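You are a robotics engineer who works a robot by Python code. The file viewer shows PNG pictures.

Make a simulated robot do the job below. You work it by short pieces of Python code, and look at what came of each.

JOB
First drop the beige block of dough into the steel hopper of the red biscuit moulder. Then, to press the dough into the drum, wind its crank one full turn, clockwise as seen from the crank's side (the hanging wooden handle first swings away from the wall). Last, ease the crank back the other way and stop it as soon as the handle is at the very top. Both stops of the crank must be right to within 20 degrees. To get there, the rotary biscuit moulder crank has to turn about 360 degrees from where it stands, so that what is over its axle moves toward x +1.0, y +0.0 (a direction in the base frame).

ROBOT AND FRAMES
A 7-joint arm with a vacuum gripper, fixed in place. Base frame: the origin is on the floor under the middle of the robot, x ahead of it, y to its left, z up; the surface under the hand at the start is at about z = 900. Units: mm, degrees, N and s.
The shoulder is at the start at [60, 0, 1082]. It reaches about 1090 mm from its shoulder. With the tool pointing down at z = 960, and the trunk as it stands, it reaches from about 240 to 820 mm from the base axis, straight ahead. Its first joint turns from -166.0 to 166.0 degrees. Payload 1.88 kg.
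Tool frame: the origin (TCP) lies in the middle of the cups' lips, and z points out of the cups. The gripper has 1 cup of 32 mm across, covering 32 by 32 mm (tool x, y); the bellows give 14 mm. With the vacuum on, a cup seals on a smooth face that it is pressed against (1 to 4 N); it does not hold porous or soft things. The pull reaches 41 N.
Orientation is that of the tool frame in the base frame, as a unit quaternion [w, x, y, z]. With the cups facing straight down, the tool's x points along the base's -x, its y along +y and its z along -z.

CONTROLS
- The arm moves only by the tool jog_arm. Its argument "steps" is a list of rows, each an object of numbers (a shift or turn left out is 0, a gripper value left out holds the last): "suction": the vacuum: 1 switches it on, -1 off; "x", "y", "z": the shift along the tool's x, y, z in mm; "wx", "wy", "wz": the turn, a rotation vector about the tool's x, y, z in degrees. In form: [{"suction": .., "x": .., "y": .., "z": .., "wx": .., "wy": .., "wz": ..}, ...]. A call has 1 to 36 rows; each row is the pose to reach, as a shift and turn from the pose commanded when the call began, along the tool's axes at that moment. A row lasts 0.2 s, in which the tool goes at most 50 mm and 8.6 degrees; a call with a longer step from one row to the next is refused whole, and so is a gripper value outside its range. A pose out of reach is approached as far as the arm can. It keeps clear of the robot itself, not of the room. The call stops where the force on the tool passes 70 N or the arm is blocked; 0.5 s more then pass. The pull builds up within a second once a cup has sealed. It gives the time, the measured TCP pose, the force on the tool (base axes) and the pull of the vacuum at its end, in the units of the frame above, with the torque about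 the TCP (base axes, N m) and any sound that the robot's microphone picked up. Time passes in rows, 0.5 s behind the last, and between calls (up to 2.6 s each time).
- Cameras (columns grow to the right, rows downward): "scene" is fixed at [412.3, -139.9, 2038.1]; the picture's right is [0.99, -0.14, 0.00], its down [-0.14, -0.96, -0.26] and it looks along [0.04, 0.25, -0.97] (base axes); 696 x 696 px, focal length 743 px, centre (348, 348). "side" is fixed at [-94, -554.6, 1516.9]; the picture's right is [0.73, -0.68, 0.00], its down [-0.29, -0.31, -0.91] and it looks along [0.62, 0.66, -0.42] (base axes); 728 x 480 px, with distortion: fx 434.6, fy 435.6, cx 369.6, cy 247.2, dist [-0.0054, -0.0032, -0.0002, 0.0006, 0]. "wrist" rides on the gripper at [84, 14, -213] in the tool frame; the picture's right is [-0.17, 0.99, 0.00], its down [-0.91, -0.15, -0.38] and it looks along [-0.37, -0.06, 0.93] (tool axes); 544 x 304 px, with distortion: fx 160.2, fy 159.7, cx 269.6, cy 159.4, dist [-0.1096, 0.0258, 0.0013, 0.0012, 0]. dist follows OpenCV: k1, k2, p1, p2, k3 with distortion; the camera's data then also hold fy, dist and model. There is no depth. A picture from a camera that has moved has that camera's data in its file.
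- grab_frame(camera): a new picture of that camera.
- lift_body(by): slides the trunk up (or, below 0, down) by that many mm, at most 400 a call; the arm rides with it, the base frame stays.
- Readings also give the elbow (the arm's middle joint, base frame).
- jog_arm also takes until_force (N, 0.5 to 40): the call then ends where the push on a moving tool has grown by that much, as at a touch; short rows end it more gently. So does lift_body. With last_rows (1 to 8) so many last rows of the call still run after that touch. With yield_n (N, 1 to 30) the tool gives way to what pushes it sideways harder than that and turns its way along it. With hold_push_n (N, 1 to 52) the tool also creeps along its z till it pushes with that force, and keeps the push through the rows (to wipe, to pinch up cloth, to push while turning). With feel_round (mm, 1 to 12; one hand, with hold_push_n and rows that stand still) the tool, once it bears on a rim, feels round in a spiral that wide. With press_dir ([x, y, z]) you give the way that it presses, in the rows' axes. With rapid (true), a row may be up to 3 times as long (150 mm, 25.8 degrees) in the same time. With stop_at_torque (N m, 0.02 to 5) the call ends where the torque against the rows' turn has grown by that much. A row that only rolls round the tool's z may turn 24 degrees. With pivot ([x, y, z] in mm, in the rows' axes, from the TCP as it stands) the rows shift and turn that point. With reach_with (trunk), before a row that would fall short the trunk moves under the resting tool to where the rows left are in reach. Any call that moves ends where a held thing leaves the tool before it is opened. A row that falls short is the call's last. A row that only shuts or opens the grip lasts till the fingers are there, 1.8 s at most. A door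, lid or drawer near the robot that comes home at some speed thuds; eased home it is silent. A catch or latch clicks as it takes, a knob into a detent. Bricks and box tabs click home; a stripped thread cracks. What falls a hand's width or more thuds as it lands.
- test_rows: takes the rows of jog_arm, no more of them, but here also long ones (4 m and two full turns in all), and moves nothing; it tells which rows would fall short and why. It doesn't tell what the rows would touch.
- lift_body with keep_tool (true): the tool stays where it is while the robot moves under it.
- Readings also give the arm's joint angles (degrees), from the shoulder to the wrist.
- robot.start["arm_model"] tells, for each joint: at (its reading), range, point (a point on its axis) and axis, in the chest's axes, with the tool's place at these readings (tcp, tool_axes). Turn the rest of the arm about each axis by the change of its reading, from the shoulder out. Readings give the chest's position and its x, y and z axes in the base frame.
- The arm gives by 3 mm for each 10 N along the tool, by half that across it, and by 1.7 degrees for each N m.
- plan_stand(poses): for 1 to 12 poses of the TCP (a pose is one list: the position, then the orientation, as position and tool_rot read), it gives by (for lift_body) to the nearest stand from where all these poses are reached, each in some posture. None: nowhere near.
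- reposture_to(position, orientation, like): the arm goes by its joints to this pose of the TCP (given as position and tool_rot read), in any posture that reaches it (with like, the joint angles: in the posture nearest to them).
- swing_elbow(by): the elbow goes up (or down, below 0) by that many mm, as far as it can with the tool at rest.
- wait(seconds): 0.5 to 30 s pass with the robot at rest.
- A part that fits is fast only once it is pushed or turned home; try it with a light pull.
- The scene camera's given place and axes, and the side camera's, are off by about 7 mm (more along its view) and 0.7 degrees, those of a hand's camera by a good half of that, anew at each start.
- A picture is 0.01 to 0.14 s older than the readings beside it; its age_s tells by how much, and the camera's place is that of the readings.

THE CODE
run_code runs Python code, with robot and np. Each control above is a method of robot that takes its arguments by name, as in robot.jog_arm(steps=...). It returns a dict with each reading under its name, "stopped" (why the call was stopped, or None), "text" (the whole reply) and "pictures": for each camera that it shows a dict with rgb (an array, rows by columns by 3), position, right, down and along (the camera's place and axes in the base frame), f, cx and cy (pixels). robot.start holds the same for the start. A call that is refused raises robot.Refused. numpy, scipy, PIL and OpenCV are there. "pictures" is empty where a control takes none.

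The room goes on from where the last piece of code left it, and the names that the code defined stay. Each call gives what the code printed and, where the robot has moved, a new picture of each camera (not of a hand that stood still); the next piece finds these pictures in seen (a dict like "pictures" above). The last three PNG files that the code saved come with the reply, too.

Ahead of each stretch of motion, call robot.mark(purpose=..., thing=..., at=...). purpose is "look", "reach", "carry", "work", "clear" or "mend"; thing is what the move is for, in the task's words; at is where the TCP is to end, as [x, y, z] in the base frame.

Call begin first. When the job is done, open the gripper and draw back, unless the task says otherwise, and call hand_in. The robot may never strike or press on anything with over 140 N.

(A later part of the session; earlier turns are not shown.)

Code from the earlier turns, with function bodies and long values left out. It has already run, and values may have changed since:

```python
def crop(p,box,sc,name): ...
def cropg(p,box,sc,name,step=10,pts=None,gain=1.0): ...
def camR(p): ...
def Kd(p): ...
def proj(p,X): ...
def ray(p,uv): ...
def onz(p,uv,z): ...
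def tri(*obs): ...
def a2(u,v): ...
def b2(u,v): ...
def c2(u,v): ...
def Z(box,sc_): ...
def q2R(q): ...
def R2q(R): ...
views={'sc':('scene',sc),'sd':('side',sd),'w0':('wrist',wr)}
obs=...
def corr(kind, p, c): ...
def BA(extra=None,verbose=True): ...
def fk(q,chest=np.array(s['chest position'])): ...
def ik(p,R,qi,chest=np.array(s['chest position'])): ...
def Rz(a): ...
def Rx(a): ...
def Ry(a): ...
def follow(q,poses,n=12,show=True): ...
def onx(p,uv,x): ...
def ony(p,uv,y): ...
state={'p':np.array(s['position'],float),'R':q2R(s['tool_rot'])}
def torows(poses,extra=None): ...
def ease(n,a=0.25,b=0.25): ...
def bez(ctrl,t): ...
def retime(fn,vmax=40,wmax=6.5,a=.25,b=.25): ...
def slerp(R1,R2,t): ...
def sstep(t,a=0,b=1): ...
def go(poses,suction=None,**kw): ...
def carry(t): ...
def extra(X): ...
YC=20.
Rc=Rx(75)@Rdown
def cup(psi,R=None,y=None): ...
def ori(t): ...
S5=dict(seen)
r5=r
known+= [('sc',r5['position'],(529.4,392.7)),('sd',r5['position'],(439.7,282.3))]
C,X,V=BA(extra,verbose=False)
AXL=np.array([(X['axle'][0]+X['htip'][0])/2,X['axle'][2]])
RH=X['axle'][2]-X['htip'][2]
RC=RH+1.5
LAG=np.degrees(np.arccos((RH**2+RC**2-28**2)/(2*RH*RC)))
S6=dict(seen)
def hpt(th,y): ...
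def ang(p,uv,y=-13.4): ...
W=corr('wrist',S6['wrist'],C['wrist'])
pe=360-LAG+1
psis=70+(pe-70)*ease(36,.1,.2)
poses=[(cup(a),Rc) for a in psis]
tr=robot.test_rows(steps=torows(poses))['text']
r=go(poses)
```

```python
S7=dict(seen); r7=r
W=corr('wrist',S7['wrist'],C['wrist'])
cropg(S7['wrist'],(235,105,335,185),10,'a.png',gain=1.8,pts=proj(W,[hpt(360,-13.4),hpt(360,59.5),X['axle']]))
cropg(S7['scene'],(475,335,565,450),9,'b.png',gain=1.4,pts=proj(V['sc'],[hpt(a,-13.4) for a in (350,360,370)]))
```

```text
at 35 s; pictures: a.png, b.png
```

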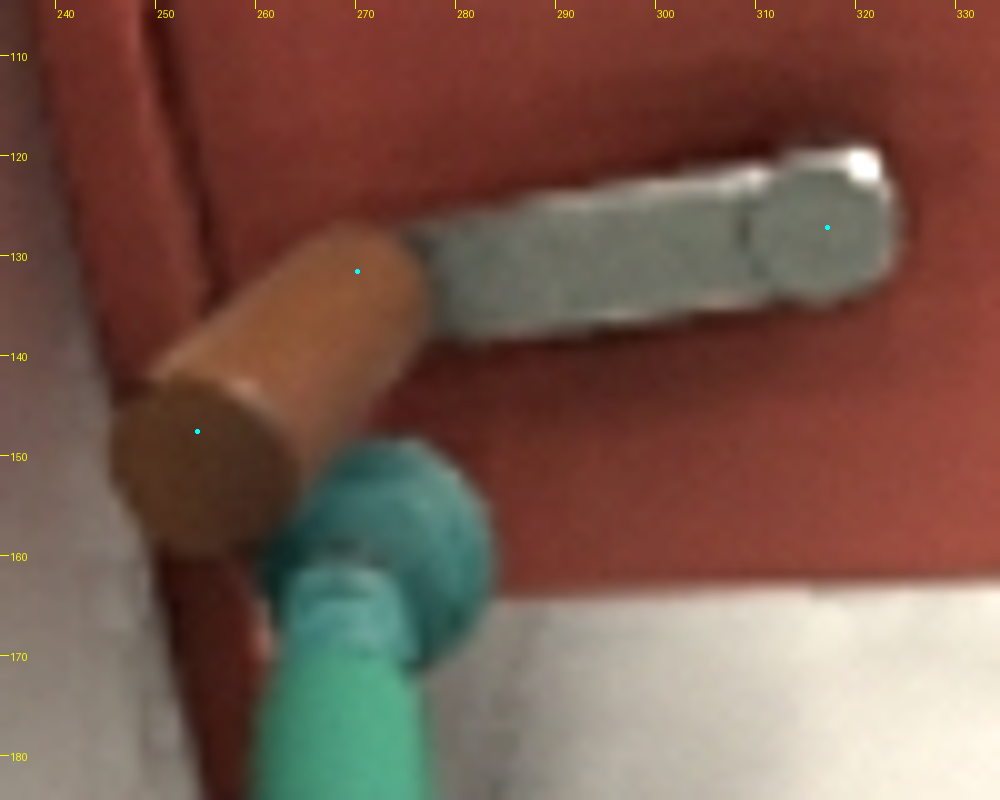

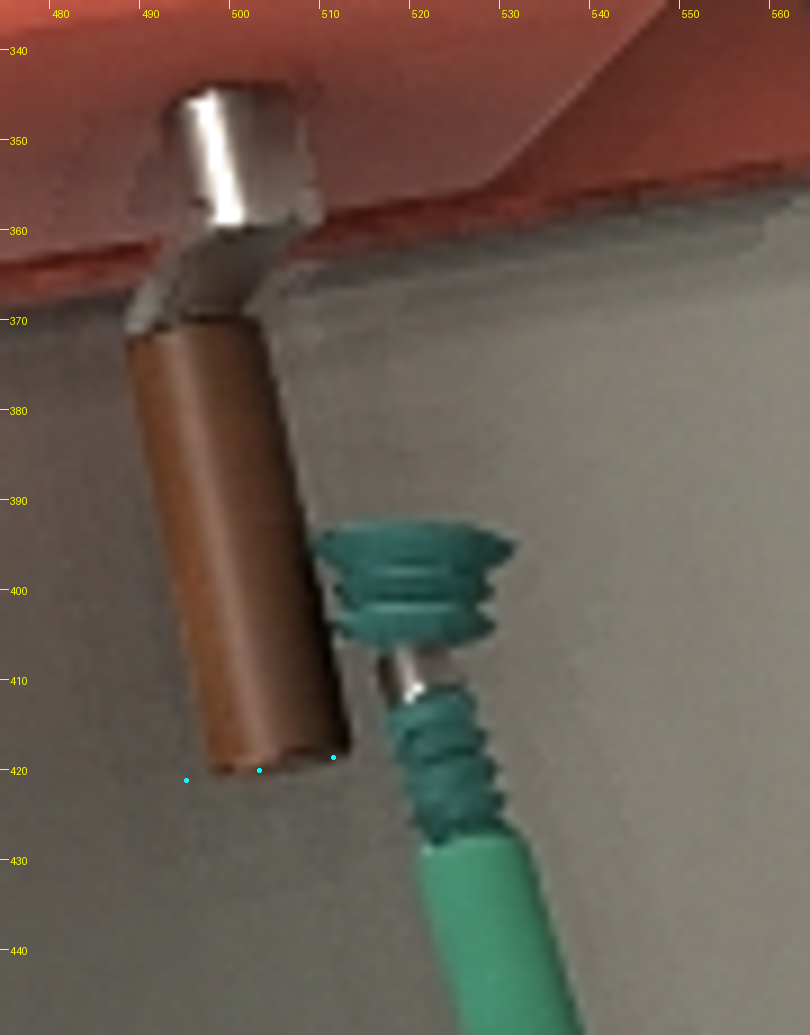

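```python
print(ang(V['sc'],(505.5,419.4)),ang(W,(255,151)))
hc=hpt(357,YC);a0=state['p']-hc;a1=cup(390)-hc
f0,f1=np.arctan2(a0[2],a0[0]),np.arctan2(a1[2],a1[0]);d0,d1=np.linalg.norm(a0),np.linalg.norm(a1)
def arc(t):
    f=f0+(f1-f0)*t**1.3; d=d0+(d1-d0)*np.sin(min(t/.25,1)*np.pi/2)
    return hc+d*np.array([np.cos(f),0,np.sin(f)]),Rc
poses=retime(arc,vmax=16,a=.3,b=.3)
for p,_ in poses: print(p,np.linalg.norm(p-hc).round(1))
robot.mark(purpose='reach',thing='other side of the wooden crank handle',at=cup(390).tolist())
r=go(poses)
pe=199.5
psis=390+(pe-390)*ease(32,.15,.3)
poses=[(cup(a),Rc) for a in psis]
tr=robot.test_rows(steps=torows(poses))['text'];assert 'every row' in tr
assert not r['stopped'] and np.linalg.norm(r['wrist_force'])<3
robot.mark(purpose='work',thing='crank: ease back until the handle is at the very top',at=cup(pe).tolist())
r=go(poses)
```

```text
(np.float64(357.80260175679587), np.float64(66.1394995026661)) (np.float64(356.62040653312584), np.float64(69.85385619035785))
[672.7  20.  961.6] 26.9
[679.9  20.  969.3] 35.9
[676.8  20.  982.5] 40.1
[665.1  20.  991.9] 40.1
[650.6  20.  996.4] 40.1
[635.6  20.  995.2] 40.1
[622.1  20.  988.5] 40.1
[612.3  20.  977.9] 40.1
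[607.9  20.  968.2] 40.1
[607.   20.  964.5] 40.1
t: 37.1
position: [606.5, 19.1, 965.1]
tool_rot: [-0.003, 0.002, 0.792, 0.61]
wrist_force: [-0.4, 0.0, -0.3]
wrist_torque: [-0.01, 0.03, -0.01]
pull: 0.1
joint angles: [26.8, 39.8, 21.8, 75.0, 19.7, 119.3, -92.0]
elbow: [345.4, -144.7, 1294.7]
joints allow a turn about the tool's z of: [260.0, -80.0]
trunk travel left (down, up): [-525.0, 65.0]
chest position: [1.7, -0.7, 1082.0]
chest axes: [[1.0, 0.0, -0.0008], [0.0, 1.0, 0.0002], [0.0008, -0.0002, 1.0]]
t: 43.8
position: [666.5, 19.1, 1092.2]
tool_rot: [0.0, 0.001, 0.793, 0.61]
wrist_force: [3.5, -0.9, -5.2]
wrist_torque: [0.03, -0.1, 0.04]
pull: 0.1
joint angles: [24.5, 39.7, 13.9, 65.0, 17.8, 129.7, -81.6]
elbow: [341.0, -130.0, 1319.8]
joints allow a turn about the tool's z of: [250.0, -90.0]
trunk travel left (down, up): [-525.0, 65.0]
chest position: [2.3, -0.7, 1082.0]
chest axes: [[1.0, 0.0, -0.0014], [0.0, 1.0, 0.0002], [0.0014, -0.0002, 1.0]]
at 44 s; pictures: scene, wrist, side
```

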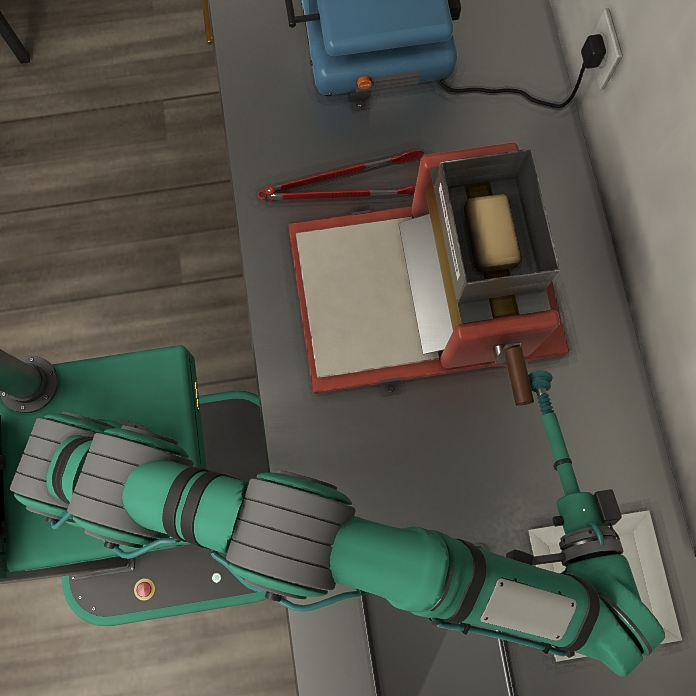

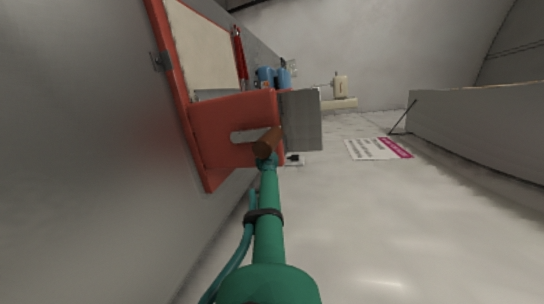

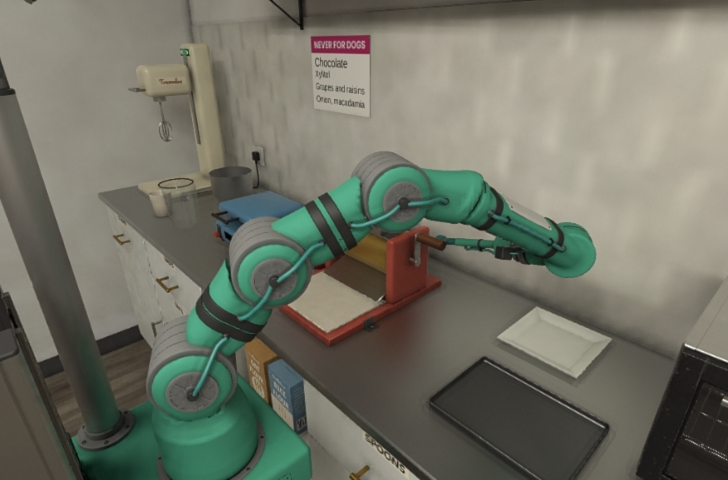

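```python
S8=dict(seen); r8=r
W=corr('wrist',S8['wrist'],C['wrist'])
cropg(S8['wrist'],(215,105,305,185),10,'a.png',gain=1.8,pts=proj(W,[hpt(a,-13.4) for a in (170,180,190)]+[X['axle']]))
cropg(S8['scene'],(485,325,575,440),9,'b.png',gain=1.4,pts=proj(V['sc'],[hpt(a,-13.4) for a in (170,180,190)]))
```

```text
at 44 s; pictures: a.png, b.png
```

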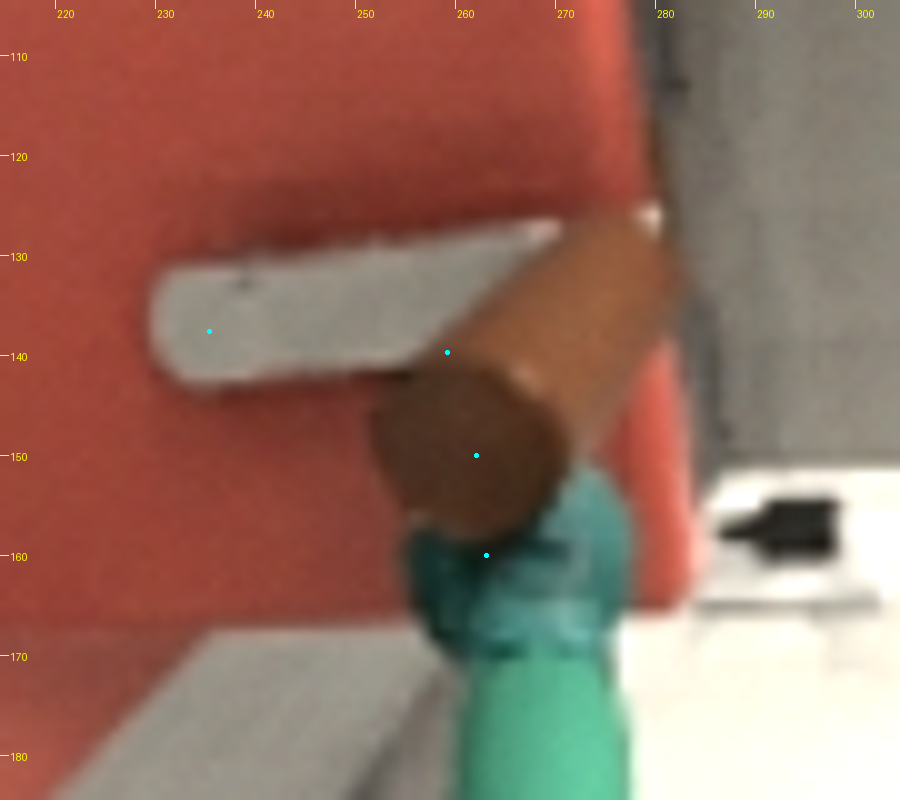

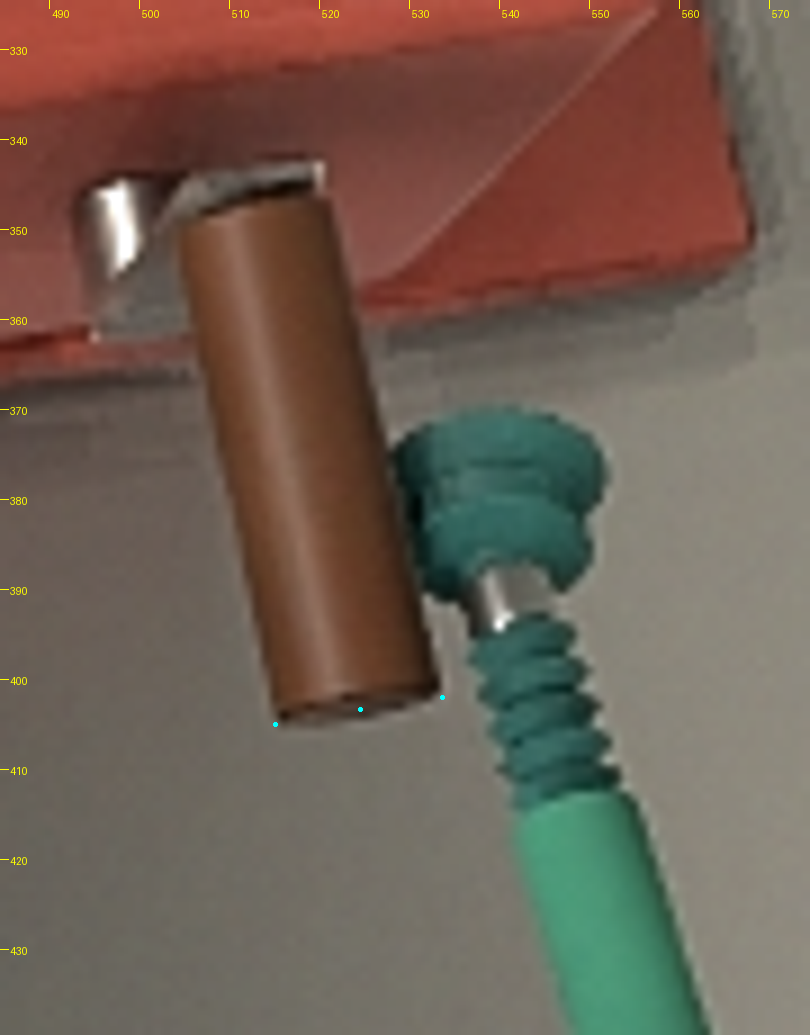

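```python
p0=state['p'].copy();pe_=np.array([690,-70,1160.])
ctrl=[p0,p0+[32,0,-6],[696,-20,1100],pe_]
poses=retime(lambda t:(bez(ctrl,t),Rc),vmax=22,a=.4,b=.35)
for p,_ in poses: print(p)
tr=robot.test_rows(steps=torows(poses))['text'];assert 'every row' in tr
robot.mark(purpose='clear',thing='crank handle',at=pe_.tolist())
r=go(poses)
```

```text
[ 670.6   19.7 1092.7]
[ 681.7   15.5 1092.3]
[ 690.6    1.8 1097.4]
[ 693.4  -14.8 1107.6]
[ 693.5  -30.5 1119.7]
[ 692.6  -45.2 1133. ]
[ 691.4  -58.1 1146.4]
[ 690.4  -66.9 1156.3]
[ 690.  -70. 1160.]
t: 45.9
position: [690.1, -71.0, 1160.1]
tool_rot: [-0.001, 0.001, 0.793, 0.609]
wrist_force: [-0.7, 0.4, 0.3]
wrist_torque: [0.04, -0.01, 0.05]
pull: 0.2
joint angles: [30.3, 53.1, 3.2, 45.4, 2.0, 154.0, -85.9]
elbow: [356.0, -174.1, 1279.6]
joints allow a turn about the tool's z of: [250.0, -80.0]
trunk travel left (down, up): [-525.0, 65.0]
chest position: [1.8, -0.9, 1082.0]
chest axes: [[1.0, 0.0, -0.0009], [0.0, 1.0, 0.0004], [0.0009, -0.0004, 1.0]]
at 46 s; pictures: scene, wrist, side
```

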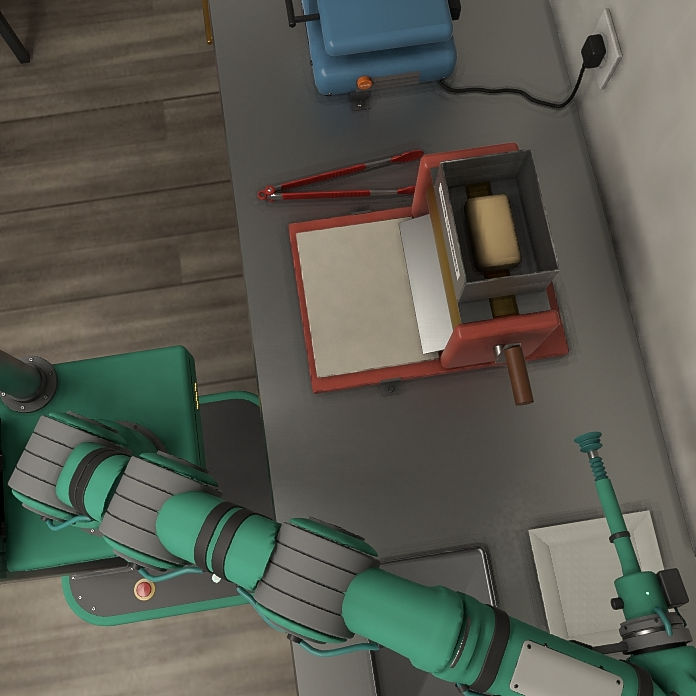

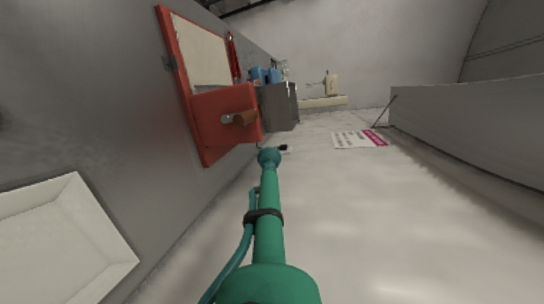

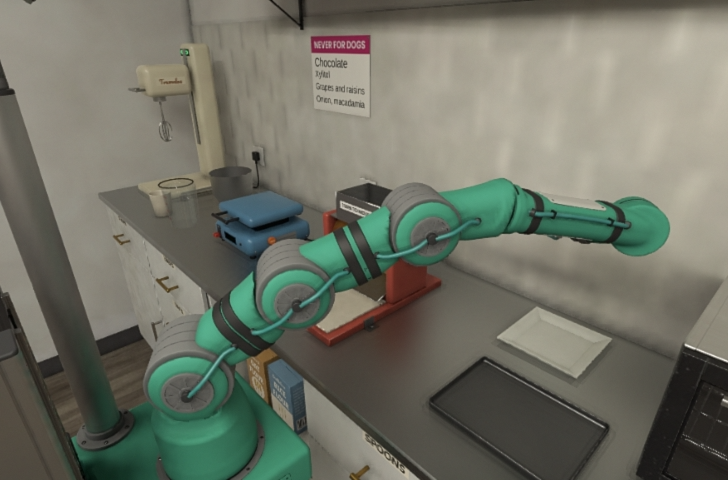

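```python
g=robot.grab_frame(camera='scene');G=g['pictures']['scene']
cropg(G,(420,140,600,440),3.5,'a.png',gain=1.3,step=20,pts=proj(V['sc'],[hpt(a,-13.4) for a in (160,180,200)]))
cropg(G,(485,325,575,440),9,'b.png',gain=1.4,pts=proj(V['sc'],[hpt(a,-13.4) for a in (170,180,190)]))
```

```text
at 46 s; pictures: a.png, b.png
```

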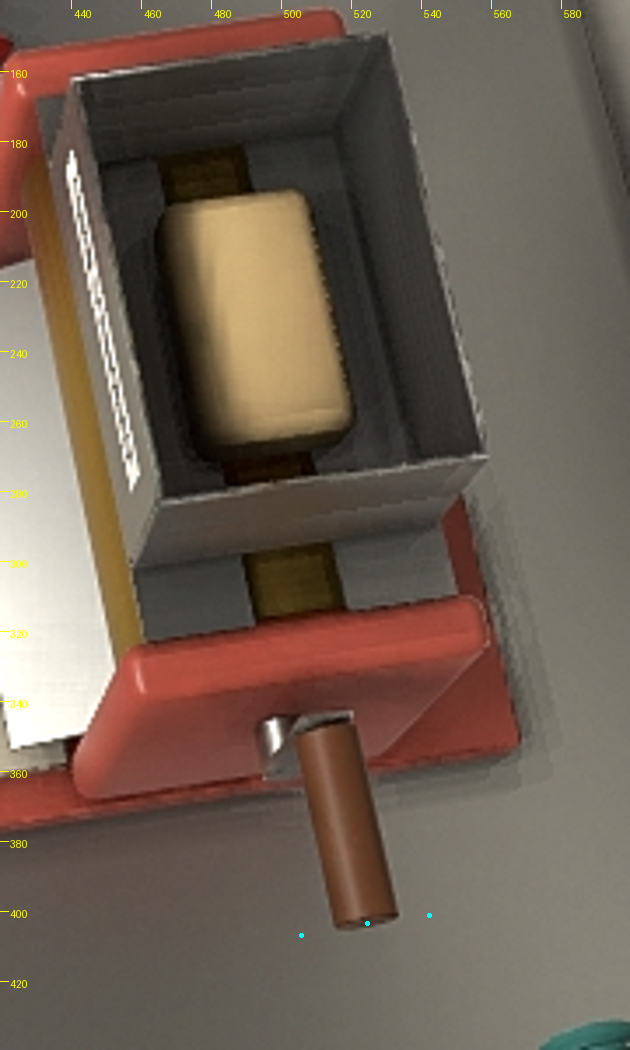

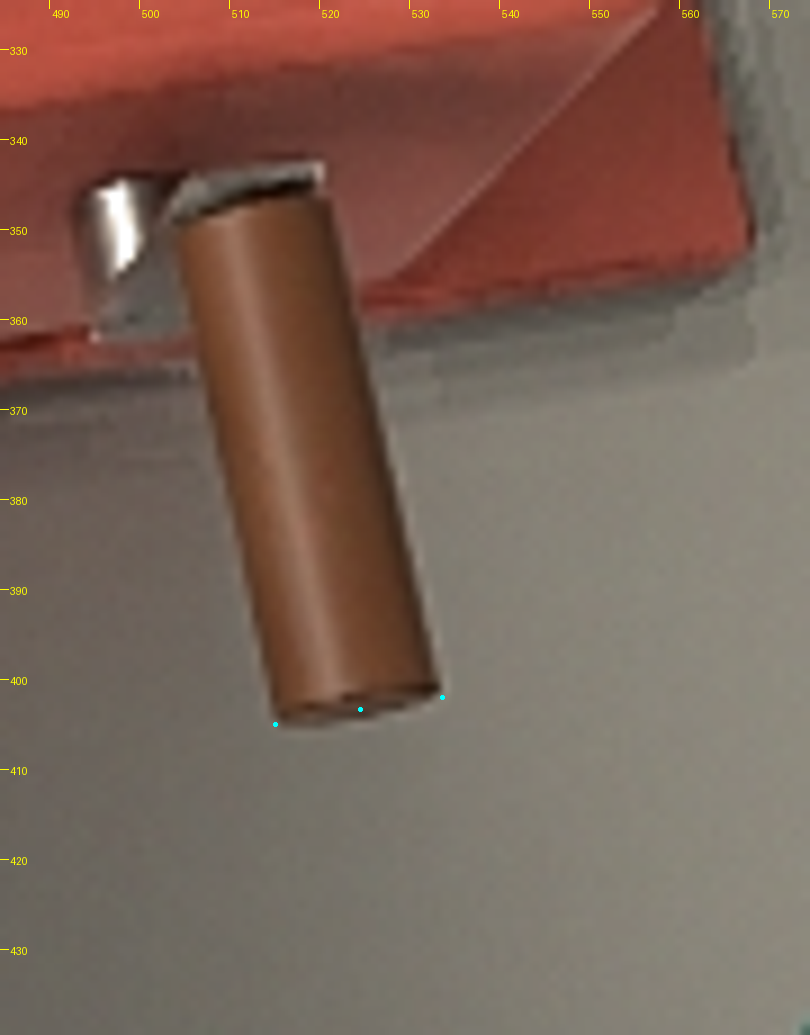

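Request:
hand_in()

```text
Handed in.
```

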